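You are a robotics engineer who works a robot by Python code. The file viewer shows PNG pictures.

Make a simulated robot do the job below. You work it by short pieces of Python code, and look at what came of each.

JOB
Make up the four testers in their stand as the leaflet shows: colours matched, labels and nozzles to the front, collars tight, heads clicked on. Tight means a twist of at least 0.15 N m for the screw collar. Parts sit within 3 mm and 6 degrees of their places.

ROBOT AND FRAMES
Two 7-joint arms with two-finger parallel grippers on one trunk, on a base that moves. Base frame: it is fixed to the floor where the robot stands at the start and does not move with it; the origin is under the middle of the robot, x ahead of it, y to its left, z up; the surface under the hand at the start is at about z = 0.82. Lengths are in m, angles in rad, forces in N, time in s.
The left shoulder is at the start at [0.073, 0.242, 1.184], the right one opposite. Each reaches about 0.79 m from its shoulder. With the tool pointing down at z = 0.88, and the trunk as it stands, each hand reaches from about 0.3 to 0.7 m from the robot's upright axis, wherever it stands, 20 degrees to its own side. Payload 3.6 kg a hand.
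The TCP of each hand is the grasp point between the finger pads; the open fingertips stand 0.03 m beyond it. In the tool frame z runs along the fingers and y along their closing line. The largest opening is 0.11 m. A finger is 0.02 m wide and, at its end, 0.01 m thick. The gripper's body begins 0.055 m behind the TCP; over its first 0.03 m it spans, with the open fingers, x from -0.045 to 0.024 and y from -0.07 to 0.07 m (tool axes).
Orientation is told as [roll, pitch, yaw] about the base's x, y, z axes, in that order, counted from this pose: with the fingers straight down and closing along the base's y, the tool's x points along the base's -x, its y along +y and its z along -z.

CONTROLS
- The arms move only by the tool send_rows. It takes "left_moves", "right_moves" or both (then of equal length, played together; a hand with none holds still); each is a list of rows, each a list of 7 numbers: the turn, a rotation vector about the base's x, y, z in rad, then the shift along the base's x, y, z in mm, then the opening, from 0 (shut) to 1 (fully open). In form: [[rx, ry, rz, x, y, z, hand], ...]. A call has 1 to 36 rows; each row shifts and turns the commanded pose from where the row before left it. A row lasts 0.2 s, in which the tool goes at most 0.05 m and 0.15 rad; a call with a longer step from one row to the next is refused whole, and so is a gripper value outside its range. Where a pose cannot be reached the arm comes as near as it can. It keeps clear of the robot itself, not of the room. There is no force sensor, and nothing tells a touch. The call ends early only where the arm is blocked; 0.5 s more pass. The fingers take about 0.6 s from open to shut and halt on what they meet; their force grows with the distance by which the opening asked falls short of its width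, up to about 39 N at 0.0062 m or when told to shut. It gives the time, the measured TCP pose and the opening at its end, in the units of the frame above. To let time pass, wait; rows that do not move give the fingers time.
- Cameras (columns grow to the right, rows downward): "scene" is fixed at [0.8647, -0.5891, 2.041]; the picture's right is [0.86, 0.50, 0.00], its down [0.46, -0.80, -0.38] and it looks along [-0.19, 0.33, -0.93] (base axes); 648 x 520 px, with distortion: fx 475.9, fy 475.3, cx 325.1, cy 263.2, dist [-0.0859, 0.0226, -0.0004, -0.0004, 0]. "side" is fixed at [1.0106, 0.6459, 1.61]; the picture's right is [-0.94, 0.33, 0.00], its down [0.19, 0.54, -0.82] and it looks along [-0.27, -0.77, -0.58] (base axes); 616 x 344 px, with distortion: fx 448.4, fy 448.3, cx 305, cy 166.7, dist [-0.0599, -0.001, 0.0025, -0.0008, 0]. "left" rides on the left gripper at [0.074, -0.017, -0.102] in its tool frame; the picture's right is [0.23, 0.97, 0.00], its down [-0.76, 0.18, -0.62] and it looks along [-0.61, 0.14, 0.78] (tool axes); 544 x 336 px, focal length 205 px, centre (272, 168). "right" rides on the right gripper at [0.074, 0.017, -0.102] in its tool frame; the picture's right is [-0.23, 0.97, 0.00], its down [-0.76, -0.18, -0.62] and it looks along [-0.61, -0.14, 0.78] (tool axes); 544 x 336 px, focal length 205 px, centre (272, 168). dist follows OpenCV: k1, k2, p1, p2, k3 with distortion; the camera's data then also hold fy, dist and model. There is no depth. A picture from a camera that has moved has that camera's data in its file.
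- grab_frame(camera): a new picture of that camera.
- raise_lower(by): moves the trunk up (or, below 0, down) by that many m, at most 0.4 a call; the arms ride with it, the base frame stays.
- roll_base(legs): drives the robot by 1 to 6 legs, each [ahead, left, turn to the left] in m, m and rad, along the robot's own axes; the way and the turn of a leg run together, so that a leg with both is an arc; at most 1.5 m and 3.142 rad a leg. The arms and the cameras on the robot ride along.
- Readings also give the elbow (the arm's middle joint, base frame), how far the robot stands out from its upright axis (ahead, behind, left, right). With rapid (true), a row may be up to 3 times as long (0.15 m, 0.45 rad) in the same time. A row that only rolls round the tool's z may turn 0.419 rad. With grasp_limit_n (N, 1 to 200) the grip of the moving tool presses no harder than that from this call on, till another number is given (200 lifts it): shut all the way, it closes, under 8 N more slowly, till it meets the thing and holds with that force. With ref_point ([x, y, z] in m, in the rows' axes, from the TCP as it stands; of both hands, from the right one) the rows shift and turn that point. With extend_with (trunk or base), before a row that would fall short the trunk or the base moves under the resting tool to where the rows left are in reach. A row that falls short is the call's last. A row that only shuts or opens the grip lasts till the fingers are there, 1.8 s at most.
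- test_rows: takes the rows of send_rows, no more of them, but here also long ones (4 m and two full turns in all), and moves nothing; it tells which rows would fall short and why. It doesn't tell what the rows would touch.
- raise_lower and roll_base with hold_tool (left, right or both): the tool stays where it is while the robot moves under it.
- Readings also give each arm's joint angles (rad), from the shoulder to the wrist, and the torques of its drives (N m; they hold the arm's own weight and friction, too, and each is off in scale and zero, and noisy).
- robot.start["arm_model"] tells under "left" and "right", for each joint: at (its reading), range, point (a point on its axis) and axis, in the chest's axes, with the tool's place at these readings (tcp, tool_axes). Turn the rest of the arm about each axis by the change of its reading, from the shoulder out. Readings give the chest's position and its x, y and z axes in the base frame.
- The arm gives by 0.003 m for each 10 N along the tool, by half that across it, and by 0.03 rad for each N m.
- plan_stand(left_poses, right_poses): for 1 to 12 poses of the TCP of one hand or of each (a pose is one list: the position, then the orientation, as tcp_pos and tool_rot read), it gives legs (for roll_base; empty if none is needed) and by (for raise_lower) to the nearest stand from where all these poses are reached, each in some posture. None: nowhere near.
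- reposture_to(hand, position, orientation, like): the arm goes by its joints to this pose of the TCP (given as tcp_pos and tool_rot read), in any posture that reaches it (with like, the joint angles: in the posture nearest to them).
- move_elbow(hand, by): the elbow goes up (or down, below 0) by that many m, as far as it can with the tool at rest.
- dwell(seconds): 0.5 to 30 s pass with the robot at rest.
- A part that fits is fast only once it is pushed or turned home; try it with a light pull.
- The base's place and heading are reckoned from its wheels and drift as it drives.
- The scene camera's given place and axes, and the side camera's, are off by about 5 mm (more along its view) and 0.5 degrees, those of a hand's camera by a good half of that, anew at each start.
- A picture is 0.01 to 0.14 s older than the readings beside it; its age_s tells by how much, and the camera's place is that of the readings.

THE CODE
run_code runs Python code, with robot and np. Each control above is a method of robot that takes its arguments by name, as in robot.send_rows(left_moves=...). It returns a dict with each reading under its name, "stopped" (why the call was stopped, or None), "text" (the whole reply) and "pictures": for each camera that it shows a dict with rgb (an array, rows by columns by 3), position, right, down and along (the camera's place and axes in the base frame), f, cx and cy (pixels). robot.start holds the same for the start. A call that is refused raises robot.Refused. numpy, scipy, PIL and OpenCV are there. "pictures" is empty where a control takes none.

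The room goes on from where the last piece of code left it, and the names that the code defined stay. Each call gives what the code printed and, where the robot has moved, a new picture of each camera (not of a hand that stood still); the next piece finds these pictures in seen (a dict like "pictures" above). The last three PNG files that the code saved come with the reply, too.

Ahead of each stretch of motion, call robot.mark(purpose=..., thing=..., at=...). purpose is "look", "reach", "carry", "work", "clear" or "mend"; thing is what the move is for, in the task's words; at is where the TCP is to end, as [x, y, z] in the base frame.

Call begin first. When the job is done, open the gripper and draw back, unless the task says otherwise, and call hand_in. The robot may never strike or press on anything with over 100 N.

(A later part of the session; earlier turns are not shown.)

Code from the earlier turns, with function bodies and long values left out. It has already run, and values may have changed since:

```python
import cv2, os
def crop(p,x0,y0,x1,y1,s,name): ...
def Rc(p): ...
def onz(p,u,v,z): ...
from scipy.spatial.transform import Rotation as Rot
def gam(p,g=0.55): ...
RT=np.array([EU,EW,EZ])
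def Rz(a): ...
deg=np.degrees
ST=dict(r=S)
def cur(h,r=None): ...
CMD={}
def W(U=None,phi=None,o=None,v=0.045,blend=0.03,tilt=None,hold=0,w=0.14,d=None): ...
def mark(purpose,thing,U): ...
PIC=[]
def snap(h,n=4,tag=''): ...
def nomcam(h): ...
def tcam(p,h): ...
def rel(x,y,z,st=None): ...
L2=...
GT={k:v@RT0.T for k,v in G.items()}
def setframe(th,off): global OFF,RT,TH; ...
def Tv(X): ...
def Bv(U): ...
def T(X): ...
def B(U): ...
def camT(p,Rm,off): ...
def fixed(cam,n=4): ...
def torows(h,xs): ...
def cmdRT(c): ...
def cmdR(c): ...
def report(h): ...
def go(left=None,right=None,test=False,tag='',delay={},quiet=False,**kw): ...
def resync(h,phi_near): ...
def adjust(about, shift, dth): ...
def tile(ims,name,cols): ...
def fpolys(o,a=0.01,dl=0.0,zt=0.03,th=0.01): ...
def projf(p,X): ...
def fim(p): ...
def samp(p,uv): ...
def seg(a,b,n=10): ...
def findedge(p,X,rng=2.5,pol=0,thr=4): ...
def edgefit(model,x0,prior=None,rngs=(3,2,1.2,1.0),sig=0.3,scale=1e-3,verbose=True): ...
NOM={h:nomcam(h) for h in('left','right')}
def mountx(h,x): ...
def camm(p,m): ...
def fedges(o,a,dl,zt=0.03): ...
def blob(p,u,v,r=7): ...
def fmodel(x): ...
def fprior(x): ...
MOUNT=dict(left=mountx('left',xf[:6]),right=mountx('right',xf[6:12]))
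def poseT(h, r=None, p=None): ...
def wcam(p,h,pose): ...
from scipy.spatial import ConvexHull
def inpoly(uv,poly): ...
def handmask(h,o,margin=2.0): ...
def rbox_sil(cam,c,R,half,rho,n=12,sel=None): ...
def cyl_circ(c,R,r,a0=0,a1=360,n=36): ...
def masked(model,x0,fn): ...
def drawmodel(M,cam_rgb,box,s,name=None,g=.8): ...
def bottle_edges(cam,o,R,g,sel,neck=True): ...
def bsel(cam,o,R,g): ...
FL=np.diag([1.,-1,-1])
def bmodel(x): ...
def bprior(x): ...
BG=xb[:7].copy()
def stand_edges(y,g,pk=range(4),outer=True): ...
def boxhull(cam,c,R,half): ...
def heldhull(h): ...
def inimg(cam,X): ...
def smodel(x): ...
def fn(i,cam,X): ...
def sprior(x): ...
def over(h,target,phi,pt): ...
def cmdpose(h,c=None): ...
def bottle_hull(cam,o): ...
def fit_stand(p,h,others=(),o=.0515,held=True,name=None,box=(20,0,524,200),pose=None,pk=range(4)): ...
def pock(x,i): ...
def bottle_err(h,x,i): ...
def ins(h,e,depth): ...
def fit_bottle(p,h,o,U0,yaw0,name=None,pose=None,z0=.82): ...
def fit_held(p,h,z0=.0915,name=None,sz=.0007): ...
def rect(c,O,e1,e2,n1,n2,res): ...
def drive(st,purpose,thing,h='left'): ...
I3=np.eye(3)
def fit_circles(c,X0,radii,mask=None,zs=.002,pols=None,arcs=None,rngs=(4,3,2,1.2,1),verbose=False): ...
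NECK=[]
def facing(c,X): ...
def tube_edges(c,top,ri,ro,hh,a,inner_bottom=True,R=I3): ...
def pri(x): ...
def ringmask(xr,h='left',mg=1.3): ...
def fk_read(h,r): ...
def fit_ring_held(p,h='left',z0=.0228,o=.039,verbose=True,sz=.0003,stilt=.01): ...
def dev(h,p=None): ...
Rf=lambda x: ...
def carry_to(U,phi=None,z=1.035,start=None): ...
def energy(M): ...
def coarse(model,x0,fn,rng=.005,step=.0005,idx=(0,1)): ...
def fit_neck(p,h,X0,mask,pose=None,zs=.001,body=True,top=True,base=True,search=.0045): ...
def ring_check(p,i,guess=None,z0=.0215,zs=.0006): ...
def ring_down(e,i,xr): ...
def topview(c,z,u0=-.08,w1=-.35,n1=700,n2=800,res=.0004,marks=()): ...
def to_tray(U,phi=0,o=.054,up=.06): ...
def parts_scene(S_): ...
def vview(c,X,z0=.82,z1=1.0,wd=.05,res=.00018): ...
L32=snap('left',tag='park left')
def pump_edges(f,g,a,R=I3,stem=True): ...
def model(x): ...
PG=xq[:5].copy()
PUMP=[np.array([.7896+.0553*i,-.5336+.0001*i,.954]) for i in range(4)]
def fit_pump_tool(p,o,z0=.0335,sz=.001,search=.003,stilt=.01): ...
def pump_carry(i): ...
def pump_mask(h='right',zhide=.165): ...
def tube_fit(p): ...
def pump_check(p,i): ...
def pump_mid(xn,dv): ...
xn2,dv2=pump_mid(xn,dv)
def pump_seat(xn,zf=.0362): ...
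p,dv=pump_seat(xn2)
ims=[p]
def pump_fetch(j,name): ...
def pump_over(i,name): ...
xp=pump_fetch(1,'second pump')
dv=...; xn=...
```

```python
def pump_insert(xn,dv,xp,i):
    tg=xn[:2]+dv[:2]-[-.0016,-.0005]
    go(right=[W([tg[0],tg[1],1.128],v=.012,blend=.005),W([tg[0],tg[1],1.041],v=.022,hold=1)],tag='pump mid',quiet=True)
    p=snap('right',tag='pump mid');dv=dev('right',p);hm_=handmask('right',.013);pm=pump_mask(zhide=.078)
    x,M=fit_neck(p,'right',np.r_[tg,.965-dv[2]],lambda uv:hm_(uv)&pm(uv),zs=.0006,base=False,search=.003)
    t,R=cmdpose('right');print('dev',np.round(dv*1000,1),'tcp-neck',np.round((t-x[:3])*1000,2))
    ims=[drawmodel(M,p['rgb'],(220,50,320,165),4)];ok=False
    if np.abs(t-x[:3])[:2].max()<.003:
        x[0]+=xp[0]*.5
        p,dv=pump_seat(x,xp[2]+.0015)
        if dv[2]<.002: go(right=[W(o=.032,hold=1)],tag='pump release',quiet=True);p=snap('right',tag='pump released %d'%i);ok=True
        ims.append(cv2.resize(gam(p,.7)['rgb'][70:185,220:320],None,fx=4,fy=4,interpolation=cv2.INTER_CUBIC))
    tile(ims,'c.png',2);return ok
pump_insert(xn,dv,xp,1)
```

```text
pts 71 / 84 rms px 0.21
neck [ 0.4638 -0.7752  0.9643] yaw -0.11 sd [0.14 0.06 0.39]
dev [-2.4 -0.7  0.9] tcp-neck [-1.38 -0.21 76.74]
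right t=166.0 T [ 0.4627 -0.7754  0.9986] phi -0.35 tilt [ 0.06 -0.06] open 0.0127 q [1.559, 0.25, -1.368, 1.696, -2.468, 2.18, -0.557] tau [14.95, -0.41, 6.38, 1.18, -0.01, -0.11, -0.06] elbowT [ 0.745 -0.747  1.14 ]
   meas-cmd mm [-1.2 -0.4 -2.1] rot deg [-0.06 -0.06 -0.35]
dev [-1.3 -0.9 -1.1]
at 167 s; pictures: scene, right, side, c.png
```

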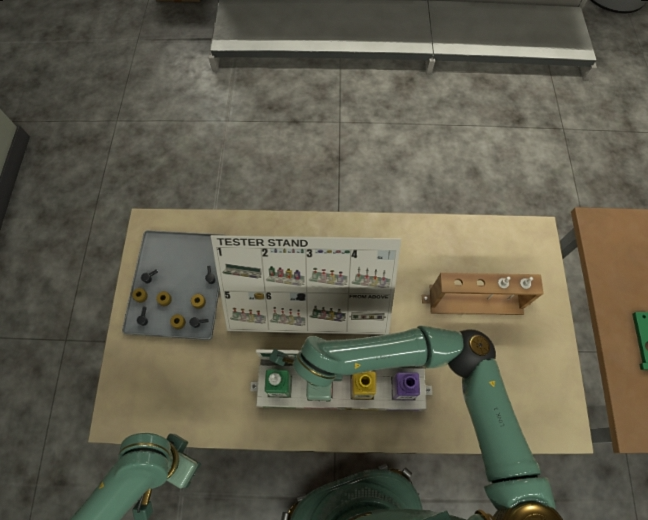

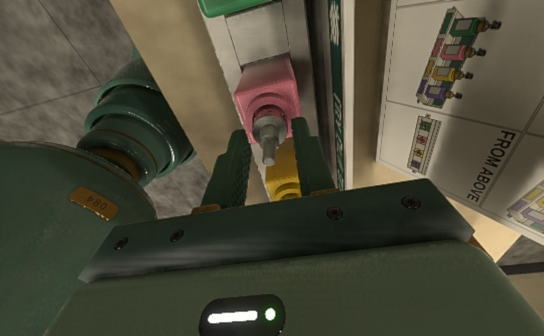

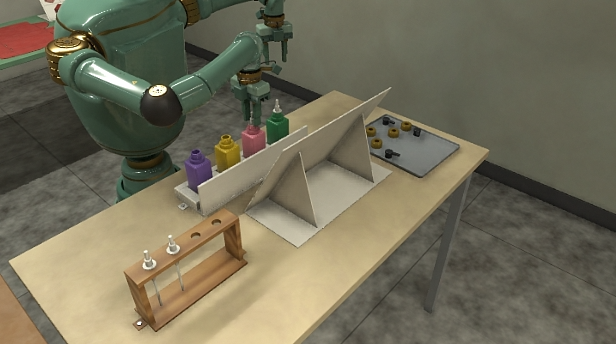

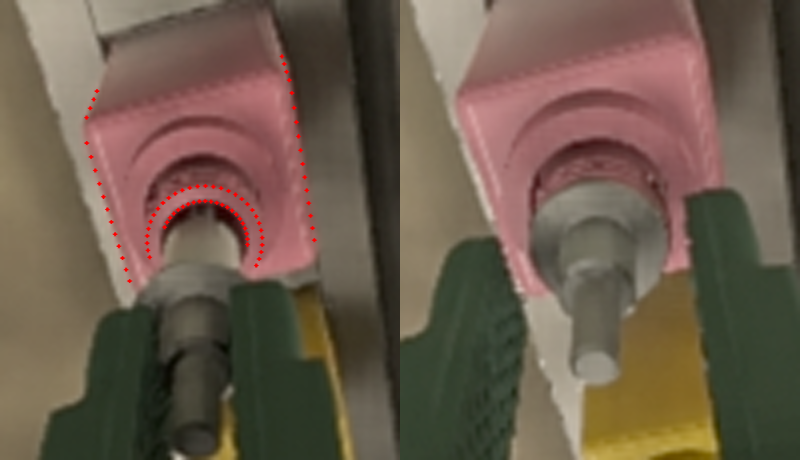

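```python
for j in(2,3): PUMP[j][1]+=.0008
xp=pump_fetch(2,'third pump')
if xp is not None: xn,dv,xt=pump_over(2,'third pump')
```

```text
19 rows; every row is in reach
right t=170.9 T [ 0.9005 -0.5352  0.9875] phi -0.23 tilt [ 0.06 -0.06] open 0.0316 q [1.642, 1.115, -1.466, 1.222, -2.248, 1.944, -1.742] tau [13.22, 1.23, 6.25, 0.3, 0.14, -0.01, -0.05] elbowT [ 1.    -0.808  1.173]
   meas-cmd mm [ 0.3 -2.  -0.3] rot deg [-0.06 -0.06 -0.23]
pts 61 / 66 rms px 0.21
flange in tool mm [ 1.11 -0.24 34.85] tilt deg [0.27 0.46]
right t=172.2 T [ 0.8999 -0.5353  0.9878] phi -0.23 tilt [ 0.06 -0.17] open 0.0127 q [1.642, 1.112, -1.466, 1.218, -2.248, 1.946, -1.742] tau [13.07, 0.17, 5.58, 0.08, 0.06, -0.04, -0.08] elbowT [ 1.    -0.808  1.173]
   meas-cmd mm [-0.3 -2.1  0. ] rot deg [-0.17 -0.06 -0.23]
pts 34 / 37 rms px 0.22
flange in tool mm [ 0.83 -0.4  34.92] tilt deg [ 0.2  -0.14]
19 rows; every row is in reach
right t=176.3 T [ 0.5569 -0.7737  1.1387] phi -0.35 tilt [ 0.06 -0.17] open 0.0127 q [1.841, 0.506, -1.25, 1.887, -2.269, 2.433, -0.71] tau [13.42, 0.34, 6.15, -1.31, 0.03, -0.05, -0.11] elbowT [ 0.826 -0.743  1.232]
   meas-cmd mm [-4.4  1.1 -0.3] rot deg [-0.17 -0.06 -0.35]
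pts 114 / 114 rms px 0.21
neck [ 0.5643 -0.7753  0.9651] yaw -0.65 sd [0.15 0.06 0.52]
dev [-4.3  0.3 -0.6] tube y mm [0.23 0.31] tcp-neck [ -2.92   0.45 173.93] true neck [ 0.56   -0.775   0.9645]
at 176 s; pictures: scene, right, side, b.png, a.png
```

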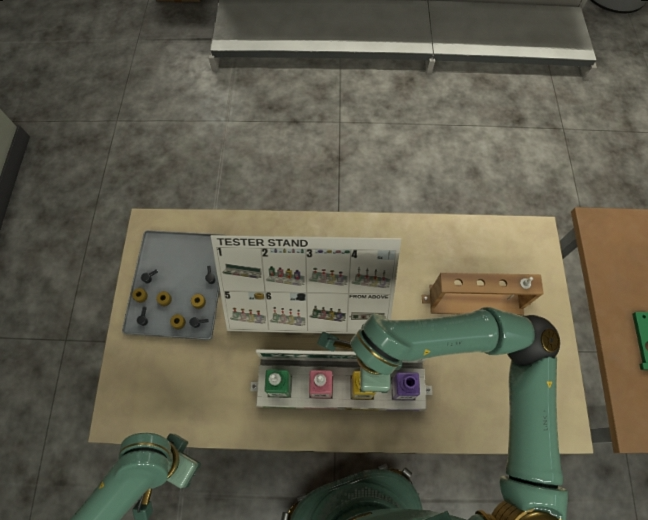

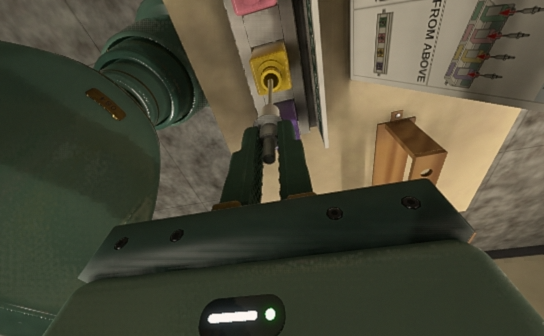

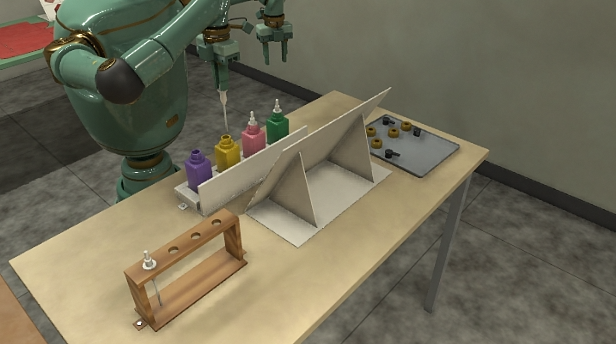

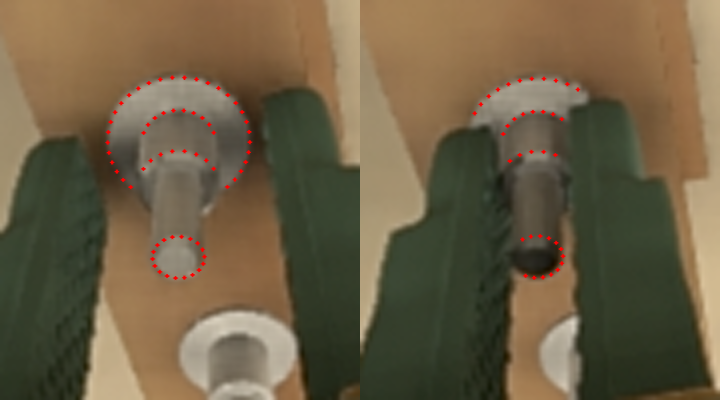

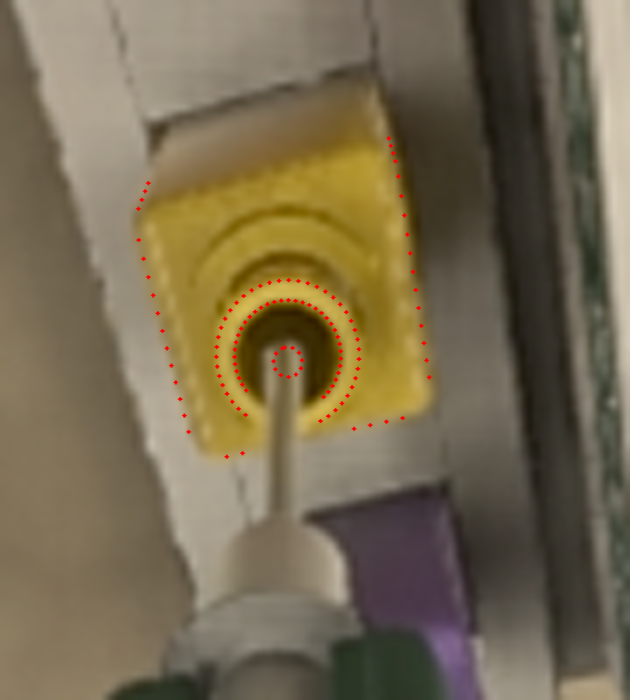

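```python
xn[0]+=.001
if pump_insert(xn,dv,xp,2):
    xp=pump_fetch(3,'fourth pump')
    if xp is not None: xn,dv,xt=pump_over(3,'fourth pump')
```

```text
pts 84 / 94 rms px 0.22
neck [ 0.5607 -0.7729  0.9644] yaw -0.12 sd [0.13 0.05 0.36]
dev [-0.1 -2.6  0.7] tcp-neck [ 1.87 -1.57 76.65]
right t=179.7 T [ 0.5594 -0.7727  0.9997] phi -0.35 tilt [ 0.06 -0.17] open 0.0127 q [1.536, 0.56, -1.349, 2.005, -2.417, 2.176, -0.553] tau [13.68, 0.4, 6.45, 0.57, 0.08, -0.07, -0.12] elbowT [ 0.845 -0.745  1.145]
   meas-cmd mm [-1.7  0.1 -1.1] rot deg [-0.17 -0.06 -0.35]
dev [-1.1 -0.5 -0.9]
18 rows; every row is in reach
right t=184.0 T [ 0.9543 -0.535   0.988 ] phi -0.40 tilt [ 0.11 -0.29] open 0.0318 q [1.649, 1.176, -1.477, 1.134, -2.238, 1.937, -1.885] tau [12.37, 1.25, 5.87, 0.26, 0.11, -0.05, -0.05] elbowT [ 1.017 -0.817  1.176]
   meas-cmd mm [-1.2 -1.9  0.2] rot deg [-0.29 -0.11 -0.4 ]
pts 59 / 66 rms px 0.18
flange in tool mm [ 1.91  0.78 34.15] tilt deg [-0.14  0.35]
right t=185.5 T [ 0.9536 -0.5337  0.987 ] phi -0.40 tilt [-0.   -0.11] open 0.0127 q [1.649, 1.176, -1.477, 1.138, -2.238, 1.937, -1.881] tau [10.46, 0.83, 5.26, 0.31, 0.27, 0.3, -0.03] elbowT [ 1.017 -0.817  1.176]
   meas-cmd mm [-1.9 -0.6 -0.8] rot deg [-0.11  0.   -0.4 ]
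pts 35 / 39 rms px 0.18
flange in tool mm [ 1.62 -0.27 34.86] tilt deg [-0.46 -0.01]
19 rows; every row is in reach
right t=189.5 T [ 0.6589 -0.7777  1.1385] phi -0.40 tilt [ 0.11 -0.23] open 0.0127 q [1.847, 0.838, -1.196, 2.129, -2.199, 2.477, -0.812] tau [11.33, -0.15, 5.67, -2.4, 0.15, -0.13, -0.13] elbowT [ 0.931 -0.763  1.221]
   meas-cmd mm [-2.8 -1.9 -0.5] rot deg [-0.23 -0.11 -0.4 ]
pts 109 / 113 rms px 0.21
neck [ 0.6614 -0.7737  0.9666] yaw 0.20 sd [0.14 0.06 0.51]
dev [-2.7 -2.3 -1.8] tube y mm [0.84 0.34] tcp-neck [  0.21  -2.18 172.45] true neck [ 0.6587 -0.776   0.9648]
at 190 s; pictures: scene, right, side, c.png, b.png, a.png
```

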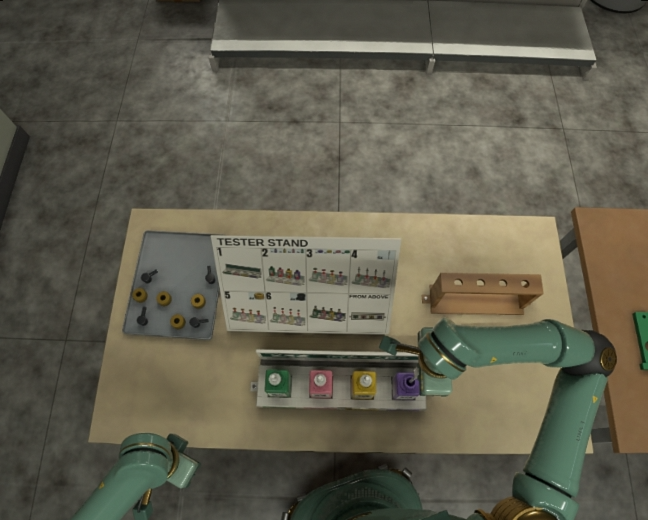

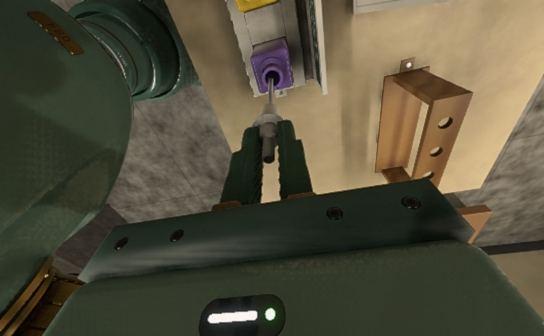

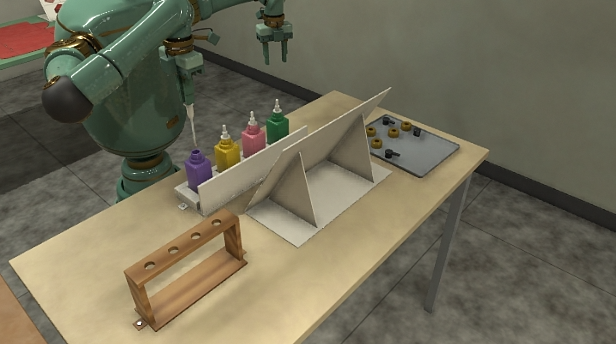

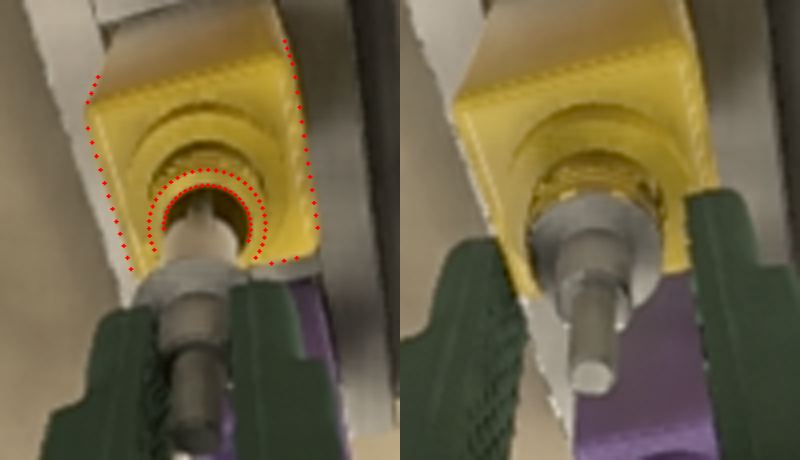

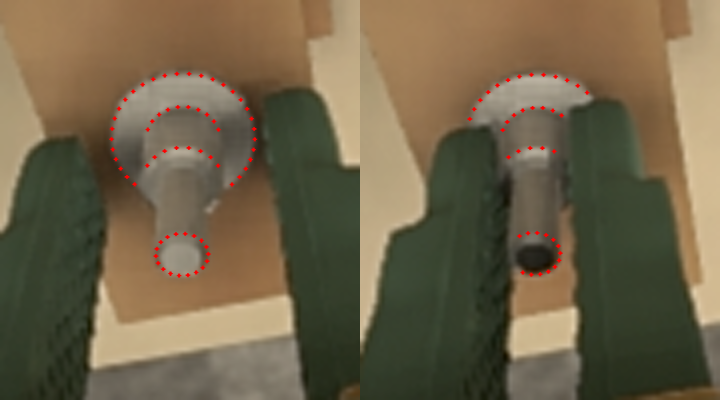

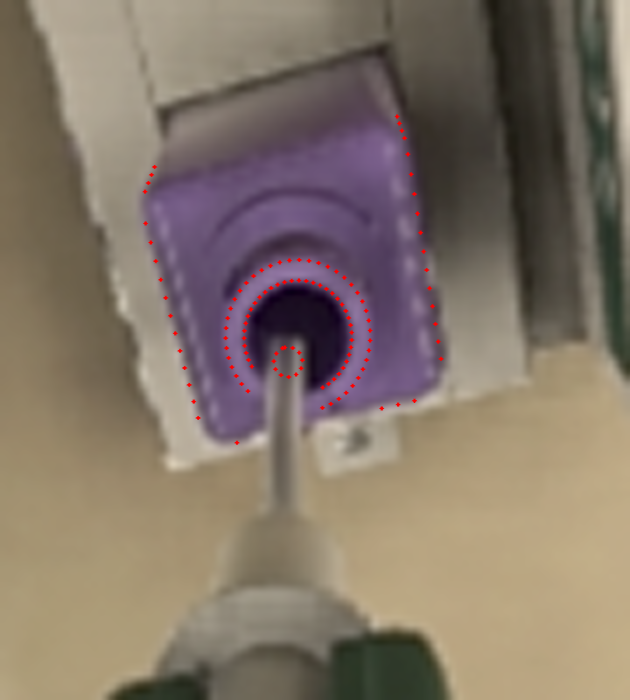

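```python
xn[0]+=.001;xp[0]*=1.7
pump_insert(xn,dv,xp,3)
```

```text
pts 80 / 85 rms px 0.26
neck [ 0.6622 -0.7738  0.9658] yaw 0.02 sd [0.14 0.05 0.36]
dev [-2.9 -2.  -1.8] tcp-neck [-0.9  -1.67 75.2 ]
right t=192.7 T [ 0.6634 -0.775   1.0021] phi -0.35 tilt [ 0.23 -0.35] open 0.0127 q [1.497, 0.909, -1.281, 2.253, -2.361, 2.173, -0.649] tau [11.52, 1.5, 5.8, 0.6, 0.06, -0.09, -0.03] elbowT [ 0.946 -0.773  1.143]
   meas-cmd mm [-0.2 -1.4 -0.1] rot deg [-0.34 -0.23 -0.35]
dev [-0.3 -1.5 -0.3]
at 193 s; pictures: scene, right, side, c.png
```

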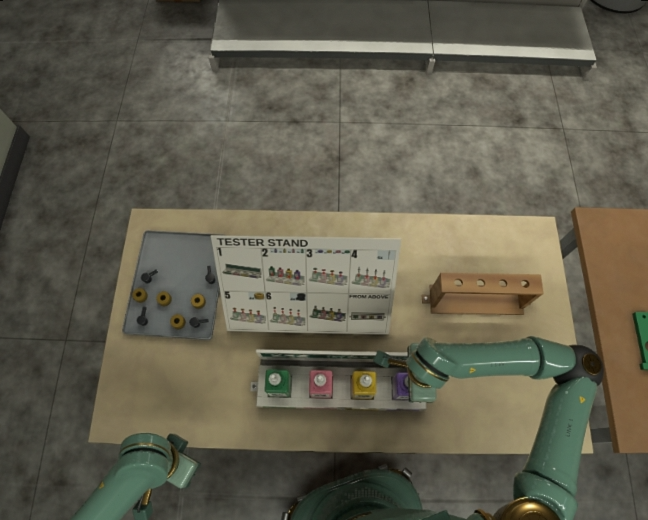

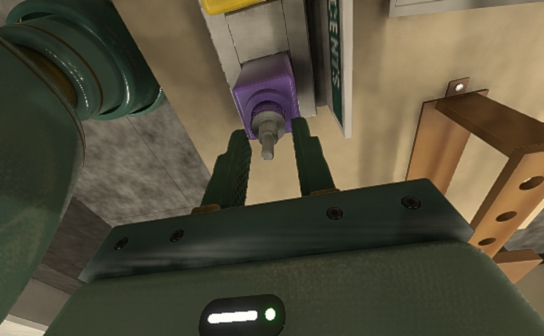

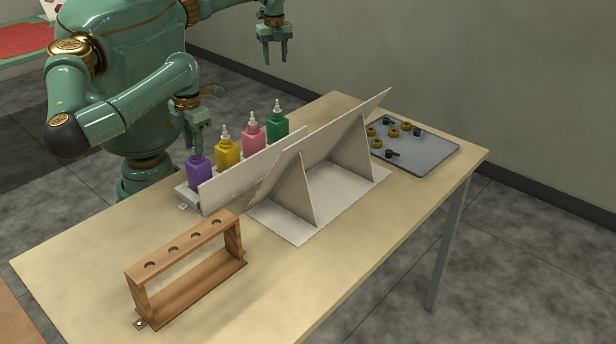

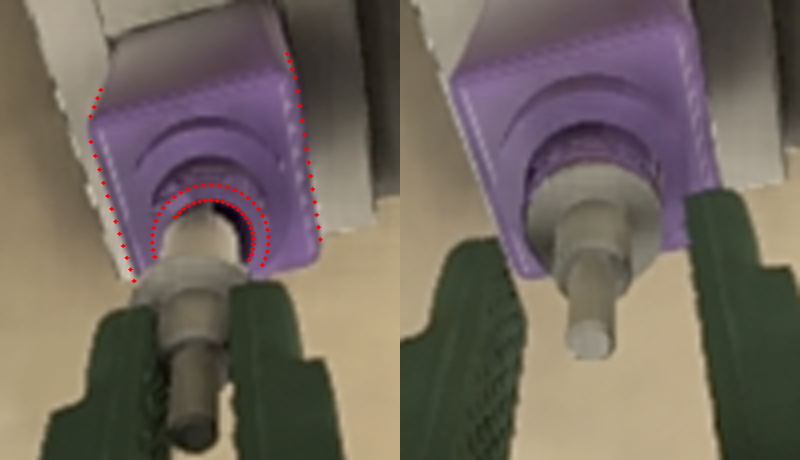

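```python
s=CMD['right']['U'];Uk=rel(.36,-.32,1.06)
wp=[W([s[0],s[1],1.058],blend=.015),W(Uk,None,.04)]
mark('clear','fourth pump',Uk);go(right=wp,tag='park right')
SC6=fixed('scene',8);SD6=fixed('side',8)
tile([vview(SD6,np.r_[NECK[i][:2],0],.92,1.02,.06,.0002) for i in(3,2,1,0)],'a.png',4)
drive((0.24,-1.18,45.5),'reach','collars')
L40=snap('left',tag='at Q2')
```

```text
right t=195.1 T [ 0.7735 -0.7562  1.0607] phi -0.29 tilt [ 0.06 -0.34] open 0.0398 q [1.656, 1.295, -1.241, 2.278, -2.204, 2.238, -1.014] tau [8.95, 0.0, 5.16, -1.07, -0.01, 0.11, -0.04] elbowT [ 1.041 -0.842  1.184]
   meas-cmd mm [-3.1 -0.4  0.7] rot deg [-0.34 -0.06 -0.29]
198.4 [ 0.2424 -1.1721 44.6322]
left t=198.4 T [ 0.3005 -0.6956  1.0475] phi -1.20 tilt [0.07 0.4 ] open 0.0497 q [1.836, 1.239, -1.494, 2.241, 2.421, -2.089, 0.922] tau [5.2, -1.92, 7.14, -1.01, -0.18, 0.22, -0.1] elbowT [ 0.016 -0.659  1.198]
right t=198.4 T [ 0.7199 -1.1454  1.0604] phi -65.83 tilt [-0.1  -0.05] open 0.0398 q [1.656, 1.295, -1.241, 2.279, -2.204, 2.238, -1.014] tau [8.5, -0.16, 5.23, -1.13, 0.1, -0.03, -0.07] elbowT [ 0.751 -1.427  1.184]
at 198 s; pictures: scene, right, left, side, a.png
```

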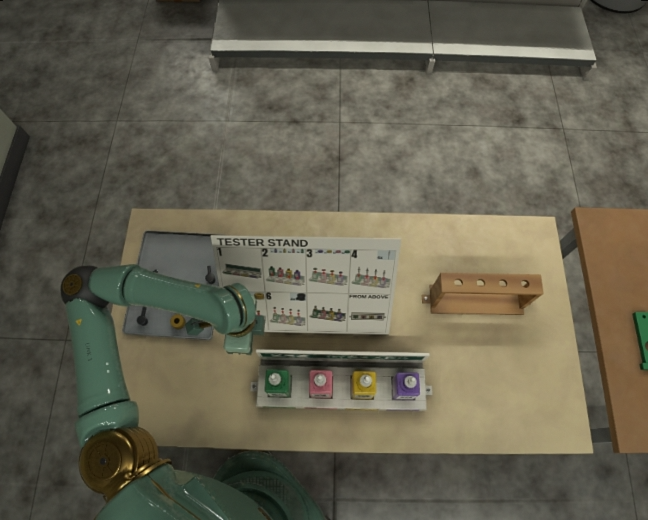

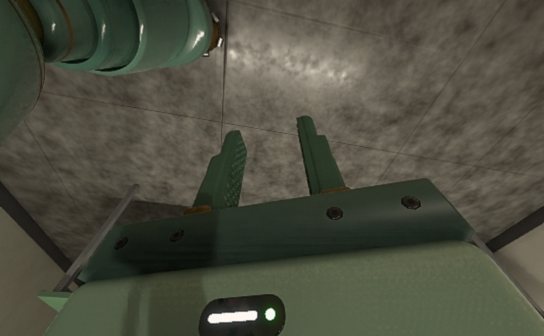

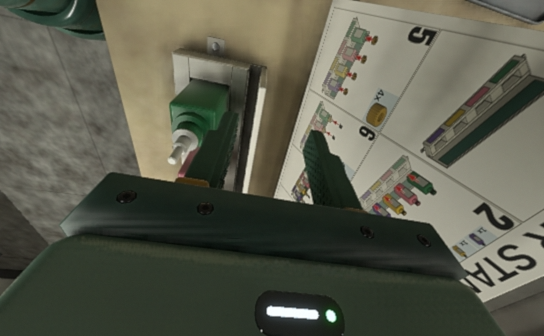

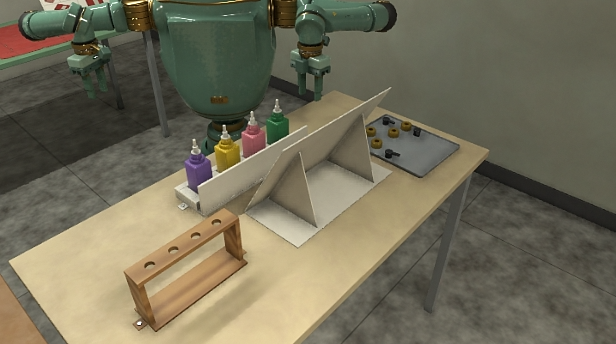

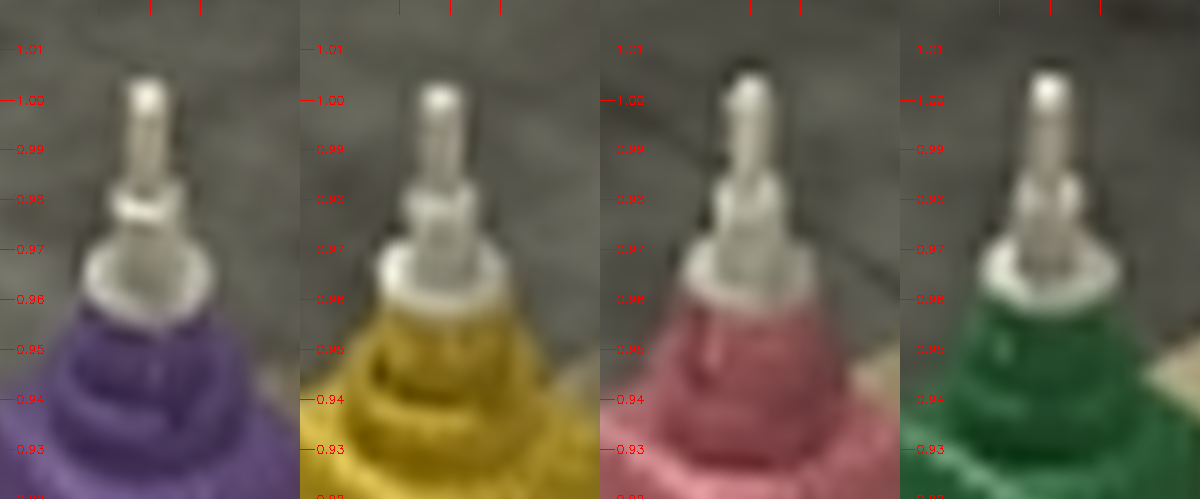

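```python
e32=PIC[[e['tag'] for e in PIC].index('park left')]
c_old=wcam(L32,'left',cmdpose('left',e32['cmd']));c_new=wcam(L40,'left',cmdpose('left'))
def plane_shift(c1,c2,O,e1,e2,n1,n2,res):
    a=cv2.cvtColor(rect(c1,O,e1,e2,n1,n2,res),cv2.COLOR_RGB2GRAY).astype(np.float32);b=cv2.cvtColor(rect(c2,O,e1,e2,n1,n2,res),cv2.COLOR_RGB2GRAY).astype(np.float32)
    (dx,dy),r=cv2.phaseCorrelate(a,b,cv2.createHanningWindow((n1,n2),cv2.CV_32F));return np.array([dx,dy])*res*1000,r
print('stand end',plane_shift(c_old,c_new,np.array([.295,-.835,.85]),np.array([1.,0,0]),np.array([0,1.,0]),160,400,.00025))
print('screw',plane_shift(c_old,c_new,np.array([.275,-.795,.8245]),np.array([1.,0,0]),np.array([0,1.,0]),160,160,.00025))
print('dev now',dev('left',L40)*1000)
cc_=onz(c_new,185.5,141,.966);print('flange',cc_)
for i in(0,3):
    U=np.r_[NECK[i][:2],.985]
    go(left=[W(U+[0,0,.06],95),W(U),W(phi=-200,w=.4)],test=True)
```

```text
stand end (array([-0.0942, -3.4207]), 0.18860508906841278)
screw (array([-0.7634, -2.8856]), 0.4356661853194237)
dev now [ 0.0802 -0.6234 -1.9604]
flange [ 0.357  -0.7763  0.966 ]
30 rows; every row is in reach
30 rows; every row is in reach
at 198 s; pictures: scene, side
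```

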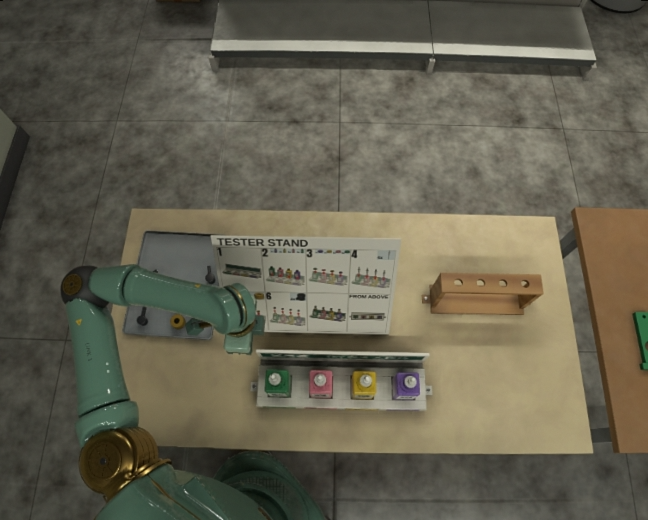

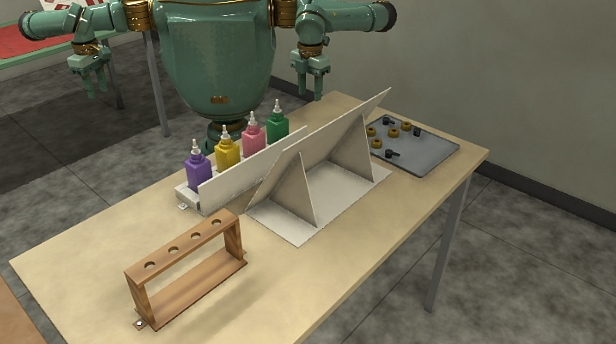

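```python
adjust([.33,-.775,0],[.0005,.0022,0],0)
CG=dict(ri=.00734,ro=.0171,h=.02015)
def collar_edges(top,a,R=I3,bottom=True):
    E=[cyl_circ(top,R,CG['ri'],0,345,24),cyl_circ(top,R,CG['ro'],0,352,45)]
    if bottom: E.append(cyl_circ(top-R[:,2]*CG['h'],R,CG['ro'],a-55,a+55,12))
    return E
def fit_collar(p,o=.034,z0=.0165,sz=.001,search=.004,stilt=.006,mask=None,x0=None):
    c=tcam(p,'left');hm_=handmask('left',o+.0025,margin=1.0);x0=np.array([0,0,z0,0,0.]) if x0 is None else np.array(x0)
    Rf=lambda x:Rot.from_rotvec([x[3],x[4],0]).as_matrix()@FL
    model=lambda x:[(c,e) for e in collar_edges(x[:3],13,Rf(x))]
    fn=lambda i,cam,X:hm_(projf(cam,X))&(mask(projf(cam,X)) if mask else True)
    x=coarse(model,x0,fn,search) if search else x0;m=masked(model,x,fn)
    x,s=edgefit(m,x,lambda x:np.r_[(x[2]-z0)/sz,x[3]/.004,x[4]/stilt],rngs=(1.5,1.2,1))
    print('collar top in tool mm',np.round(x[:3]*1000,2),'tilt deg',np.round(deg(x[3:]),2));return x,m(x)
def collar_fetch(k,phi=0,first=False,o=.048):
    s=CMD['left']['U'];Ug=np.r_[GT[k][:2]+[.0008,-.0005],.860]
    wp=[] if first else [W([s[0],s[1],1.06],blend=.015),W([.28,-.69,1.055],(CMD['left']['phi']+2*phi)/3,o,blend=.05)]
    wp+=[W([min(Ug[0]+.03,.11),min(-.64,Ug[1]-.02),.99],phi,o,blend=.06),W([Ug[0],Ug[1],.905],blend=.02),W(Ug,v=.014,blend=-1)]
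    if not go(left=wp,test=True): return None
    mark('reach','screw collar',Ug);go(left=wp+[W(o=0)],tag='grip '+k,grasp_limit_n=20)
    p=snap('left',tag='grip '+k);print(dev('left',p)*1000);x,M=fit_collar(p);drawmodel(M,p['rgb'],(220,90,325,185),5,'b.png')
    return x if .031<ST['r']['left_opening']<.036 else None
xc=collar_fetch('collar_c',first=True)
```

```text
12 rows; every row is in reach
left t=202.3 T [ 0.0837 -0.6157  0.8568] phi -0.06 tilt [0.06 0.34] open 0.0343 q [1.698, 1.831, -2.023, 2.054, 1.719, -1.356, -0.124] tau [0.3, -1.11, 7.0, 1.12, -0.17, 0.18, -0.09] elbowT [-0.129 -0.767  1.168]
   meas-cmd mm [ 0.7  0.9 -3.2] rot deg [ 0.34 -0.06 -0.06]
[-0.0297 -0.0854 -3.0018]
pts 64 / 72 rms px 0.26
collar top in tool mm [ 5.07  0.15 15.16] tilt deg [0.13 0.94]
at 202 s; pictures: scene, left, side, b.png
```

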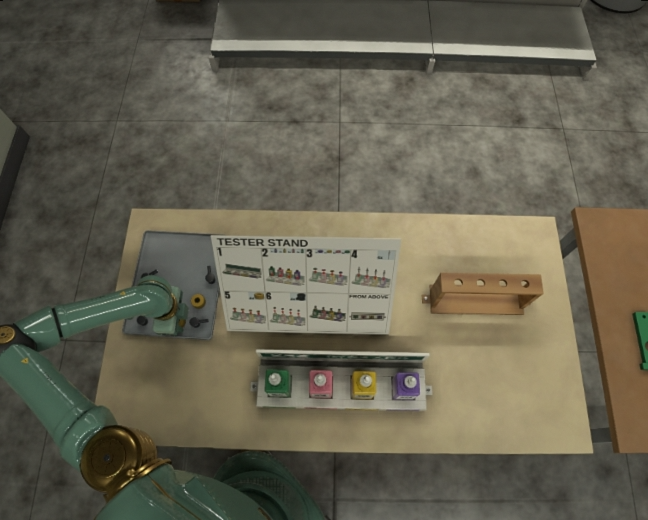

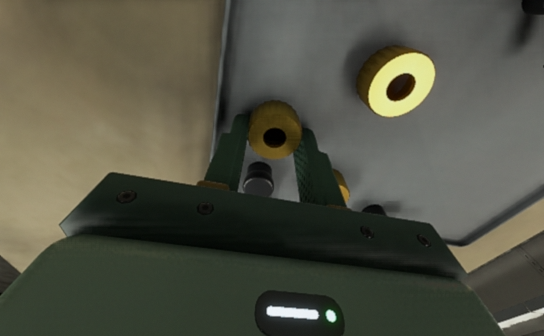

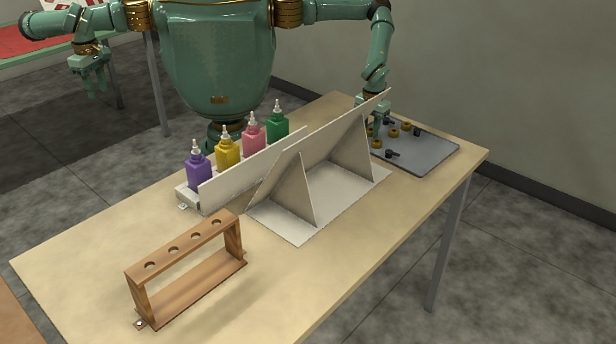

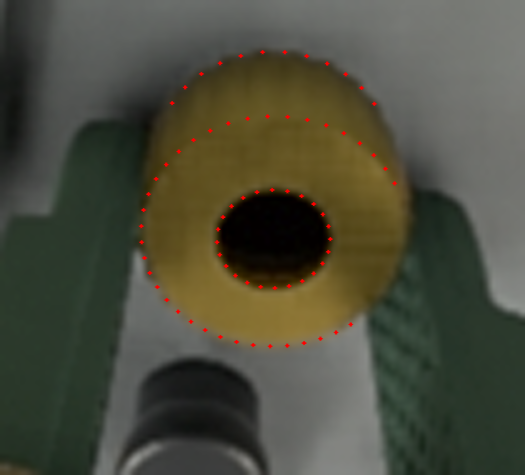

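```python
p=PIC[-1]['p'];dv=dev('left',p);CMD['left']['U'][2]-=.002
t,R=cmdpose('left');cl=wcam(p,'left',(t+dev('left',p),R))
g=onz(cl,401,87,.8437);xa,M=fit_circles(cl,g,[CG['ri'],CG['ro']],zs=.0007,verbose=True)
xcw=t+dev('left',p)+R@xc[:3]
print('a',xa,(xa-GT['collar_a'])*1000,'c',xcw,(xcw-GT['collar_c'])*1000)
mark('mend','screw collar',t-[.005,0,0])
go(left=[W(o=.042),W(d=[-.0048,0,.0012],v=.004,blend=-1),W(o=0)],tag='recentre collar')
p=snap('left',tag='grip collar_c 2');print(dev('left',p)*1000);xc,M=fit_collar(p);drawmodel(M,p['rgb'],(220,90,325,185),5,'b.png');
```

```text
pts 72 / 72 rms px 0.17
a [ 0.0314 -0.5562  0.8415] [-4.9139 -2.3163 -0.7024] c [ 0.0779 -0.6165  0.8418] [-4.2988 -0.4347 -0.3122]
left t=204.5 T [ 0.0771 -0.6173  0.8602] phi -0.06 tilt [-0.06  0.34] open 0.0343 q [1.744, 1.855, -2.051, 2.056, 1.726, -1.384, -0.138] tau [-0.26, -2.24, 7.28, 0.97, -0.15, 0.2, -0.1] elbowT [-0.136 -0.774  1.167]
   meas-cmd mm [-1.1 -0.7  1. ] rot deg [ 0.34  0.06 -0.06]
[-1.1449 -0.5056  0.5941]
pts 66 / 74 rms px 0.23
collar top in tool mm [-0.29  0.08 16.4 ] tilt deg [0.19 0.94]
at 205 s; pictures: scene, left, side, b.png
```

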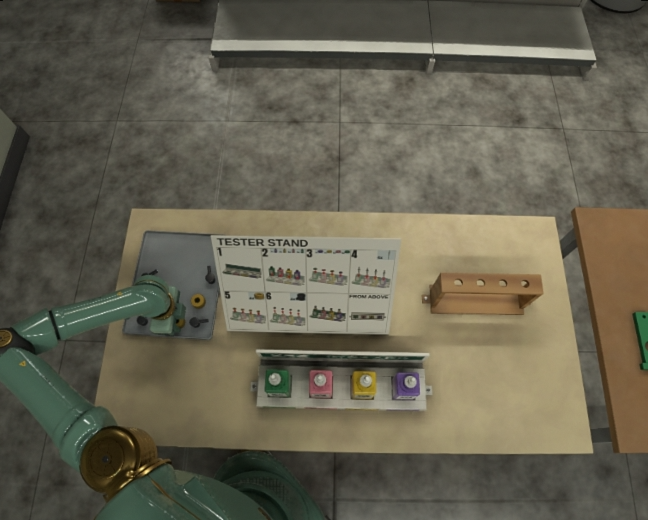

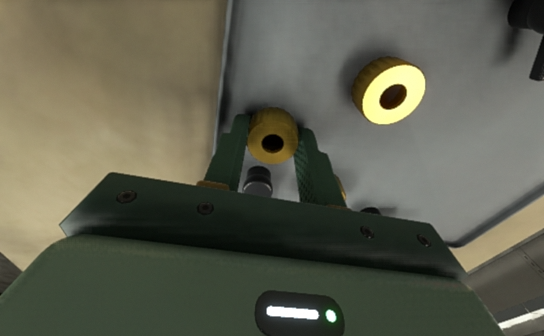

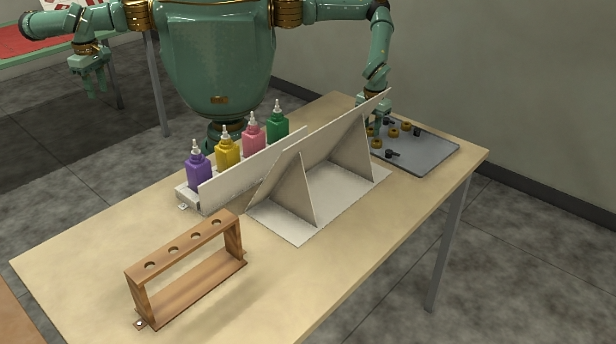

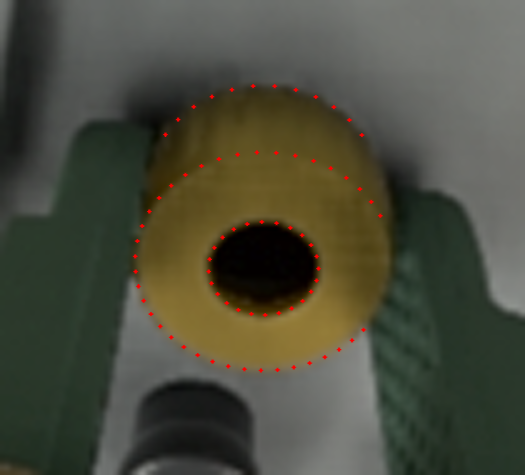

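```python
TOFF=np.array([-.0046,-.0018,0])
PK=[np.array([.359,-.7755]),np.array([.4595,-.7735]),np.array([.5595,-.773]),np.array([.6588,-.7738])]
PH0=95
def collar_mask(xc,mg=1.3):
    c=camm(L2,MOUNT['left']);R=Rot.from_rotvec([xc[3],xc[4],0]).as_matrix()@FL
    uv=projf(c,np.vstack([cyl_circ(xc[:3],R,CG['ro']),cyl_circ(xc[:3]-R[:,2]*CG['h'],R,CG['ro'])]));q=uv[ConvexHull(uv).vertices]
    return lambda uv:inpoly(uv,q)<-mg
def collar_carry(i):
    s=CMD['left']['U'];f0=CMD['left']['phi'];U=np.r_[PK[i],1.044]
    wp=[W([s[0],s[1],.905],blend=.025),W([min(s[0]+.04,.11),min(-.645,s[1]-.02),1.0],f0+(PH0-f0)*.15,blend=.06),W([.28,-.69,1.062],f0+(PH0-f0)*.7,blend=.05),W([U[0],U[1],1.062],PH0,blend=.012),W(U,v=.008,hold=1)]
    if not go(left=wp,test=True): return None
    mark('carry','screw collar',U-[0,0,.058]);go(left=wp,tag='collar over %d'%i)
    p=snap('left',tag='collar over %d'%i);print(dev('left',p)*1000);return p
p=collar_carry(0);crop(gam(p,.7),205,35,345,175,7,'a.png')
```

```text
18 rows; every row is in reach
left t=208.2 T [ 0.3577 -0.7735  1.0458] phi 94.88 tilt [-0.53  0.18] open 0.0343 q [1.868, 0.946, -1.545, 2.307, 2.396, -1.997, 2.902] tau [6.32, -1.75, 7.05, -1.35, -0.16, 0.2, -0.16] elbowT [ 0.103 -0.639  1.217]
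   meas-cmd mm [-1.3  2.   1.8] rot deg [ 0.18  0.53 -0.12]
[-1.2944  2.2457  1.2818]
at 208 s; pictures: scene, left, side, a.png
```

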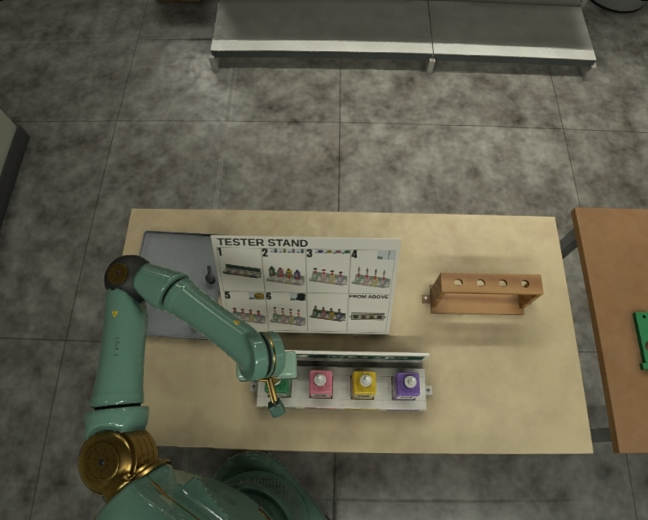

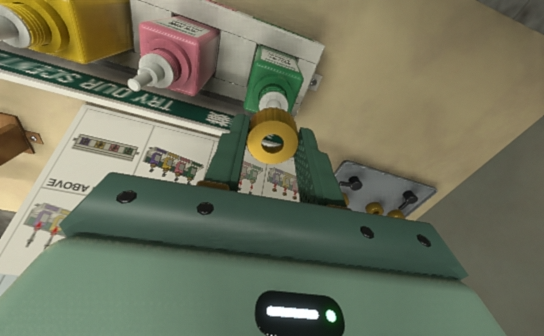

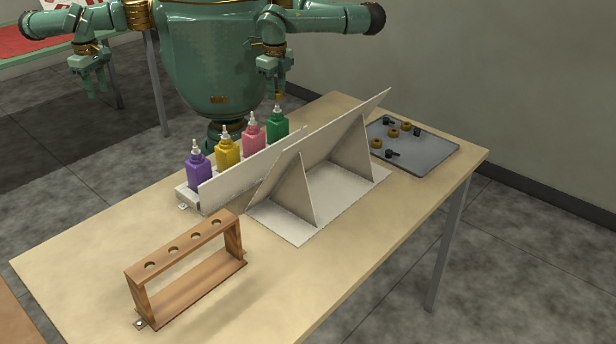

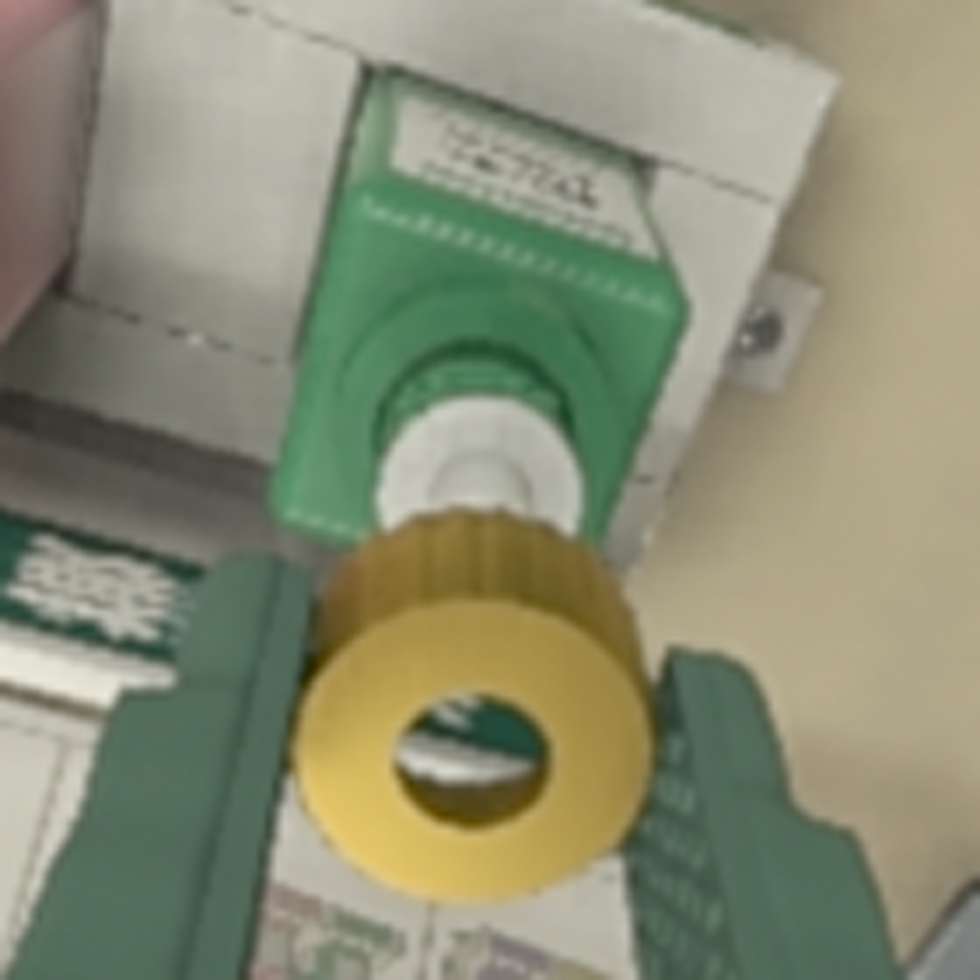

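```python
ZFL=.9663
def measpose(h,p=None):
    t,R=cur(h);Rs=[R]
    if p is not None: Rs.append(Rc(p).T@NOM[h][1])
    Rm=RT@Rot.from_matrix(Rs).mean().as_matrix();return CMD[h]['U'].copy(),Rm
def fit_flange(p,X0,mask,zs=.0006,search=.004,pose=None,full=False,body=True):
    c=wcam(p,'left',pose or cmdpose('left'));x0=np.r_[X0,0,0,0.];a=facing(c,np.array(X0));H=BG[4]+.0025
    sel=bsel(c,x0[:3]-[0,0,H],I3,BG)
    def model(x):
        E=pump_edges(x[:3],PG,a,I3,stem=full);o=x[:3]-[0,0,H]+[x[4],x[5],0]
        if body: E+=rbox_sil(c,o+[0,0,BG[2]/2],Rz(x[3]),[BG[0]/2,BG[1]/2,BG[2]/2],BG[3],sel=sel)
        return [(c,e) for e in E]
    uvn=projf(c,np.vstack([cyl_circ(x0[:3]+[0,0,z],I3,r) for z,r in((0,.0135),(-.02,.0135),(.035,.004))]));nh=uvn[ConvexHull(uvn).vertices]
    def fn(i,cam,X):
        uv=projf(cam,X);k=mask(uv)&inimg(cam,X)
        if len(X)==12: k&=(X[:,2]>.91)&(inpoly(uv,nh)<-2)
        return k
    x=coarse(model,x0,fn,search) if search else x0;m=masked(model,x,fn)
    x,s=edgefit(m,x,lambda x:np.r_[(x[2]-X0[2])/zs,x[3]/.03,x[4:6]/.0007],rngs=(1.5,1.2,1))
    print('flange',x[:3],'prior z %.4f'%X0[2],'yaw %.1f'%deg(x[3]),'body off',np.round(x[4:6]*1000,1),'sd',np.round(s[:3]*1000,2));return x,m(x)
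def collar_check(p,i,xc,guess=None):
    dv=dev('left',p);hm_=handmask('left',.035);x1,M1=fit_collar(p,z0=xc[2],sz=.0004,search=0,x0=xc);cm=collar_mask(x1);pose=measpose('left',p)
    X0=np.r_[PK[i],ZFL]-dv if guess is None else np.r_[guess[:2],ZFL-dv[2]]
    xf_,M2=fit_flange(p,X0,lambda uv:hm_(uv)&cm(uv),pose=pose)
    t,R=pose;top=t+R@x1[:3];e=top-xf_[:3];print('dev',np.round(dv*1000,1),'collar top - flange mm',np.round(e*1000,2),'true flange',xf_[:3]+dv)
    drawmodel(M1+M2,p['rgb'],(220,45,330,175),6,'a.png',g=.7);return e,xf_,dv
pC=p;e,xf_,dv=collar_check(pC,0,xc)
pose=measpose('left',pC);x2,M=fit_flange(pC,np.r_[PK[1],ZFL]-dv,handmask('left',.035),zs=.002,pose=pose,full=True);print(x2[:3]+dv)
drawmodel(M,pC['rgb'],(115,10,230,110),6,'b.png');
```

```text
pts 73 / 74 rms px 0.23
collar top in tool mm [-0.63  0.15 16.78] tilt deg [0.1 0.7]
pts 52 / 52 rms px 0.13
flange [ 0.3575 -0.776   0.9647] prior z 0.9650 yaw -0.6 body off [ 0.6 -0.4] sd [0.09 0.16 0.46]
dev [-1.3  2.2  1.3] collar top - flange mm [ 1.11  1.14 62.55] true flange [ 0.3562 -0.7737  0.966 ]
pts 78 / 85 rms px 0.18
flange [ 0.4576 -0.7743  0.9644] prior z 0.9650 yaw -0.3 body off [0.  0.7] sd [0.17 0.16 0.39]
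[ 0.4563 -0.7721  0.9656]
at 208 s; pictures: a.png, b.png
```

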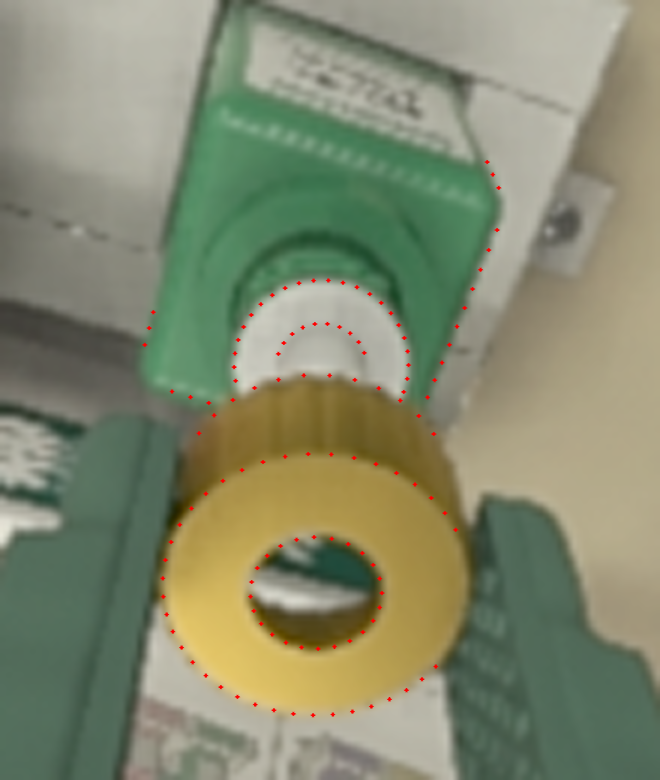

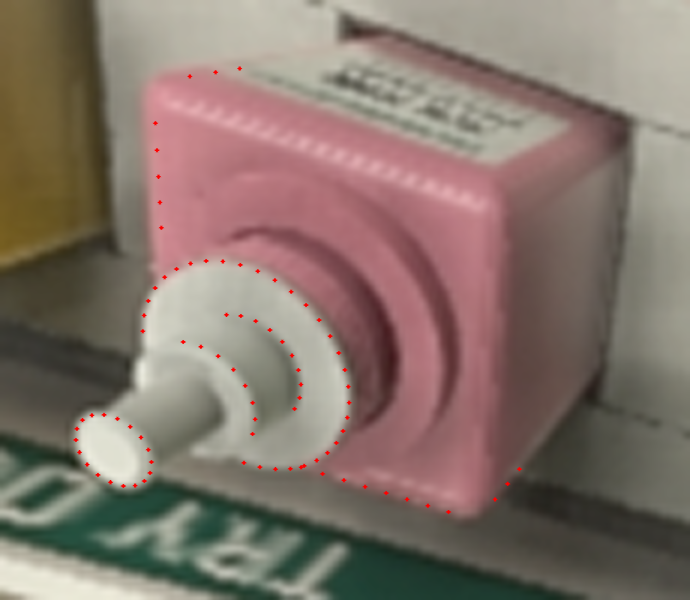

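```python
import inspect
print(CMD)
print(xc)
report('left')
```

```text
{'left': {'U': array([ 0.359 , -0.7755,  1.044 ]), 'phi': np.float64(95.0), 'tilt': array([0., 0., 0.]), 'o': 0.0}, 'right': {'U': array([ 0.7204, -1.1432,  1.06  ]), 'phi': np.float64(-65.83408566761464), 'tilt': array([0., 0., 0.]), 'o': 0.36363636363636365}}
[-0.0003  0.0001  0.0164  0.0033  0.0165]
left t=208.2 T [ 0.3577 -0.7735  1.0458] phi 94.88 tilt [-0.53  0.18] open 0.0343 q [1.868, 0.946, -1.545, 2.307, 2.396, -1.997, 2.902] tau [6.32, -1.75, 7.05, -1.35, -0.16, 0.2, -0.16] elbowT [ 0.103 -0.639  1.217]
at 208 s; pictures: none, as the robot has not moved
```

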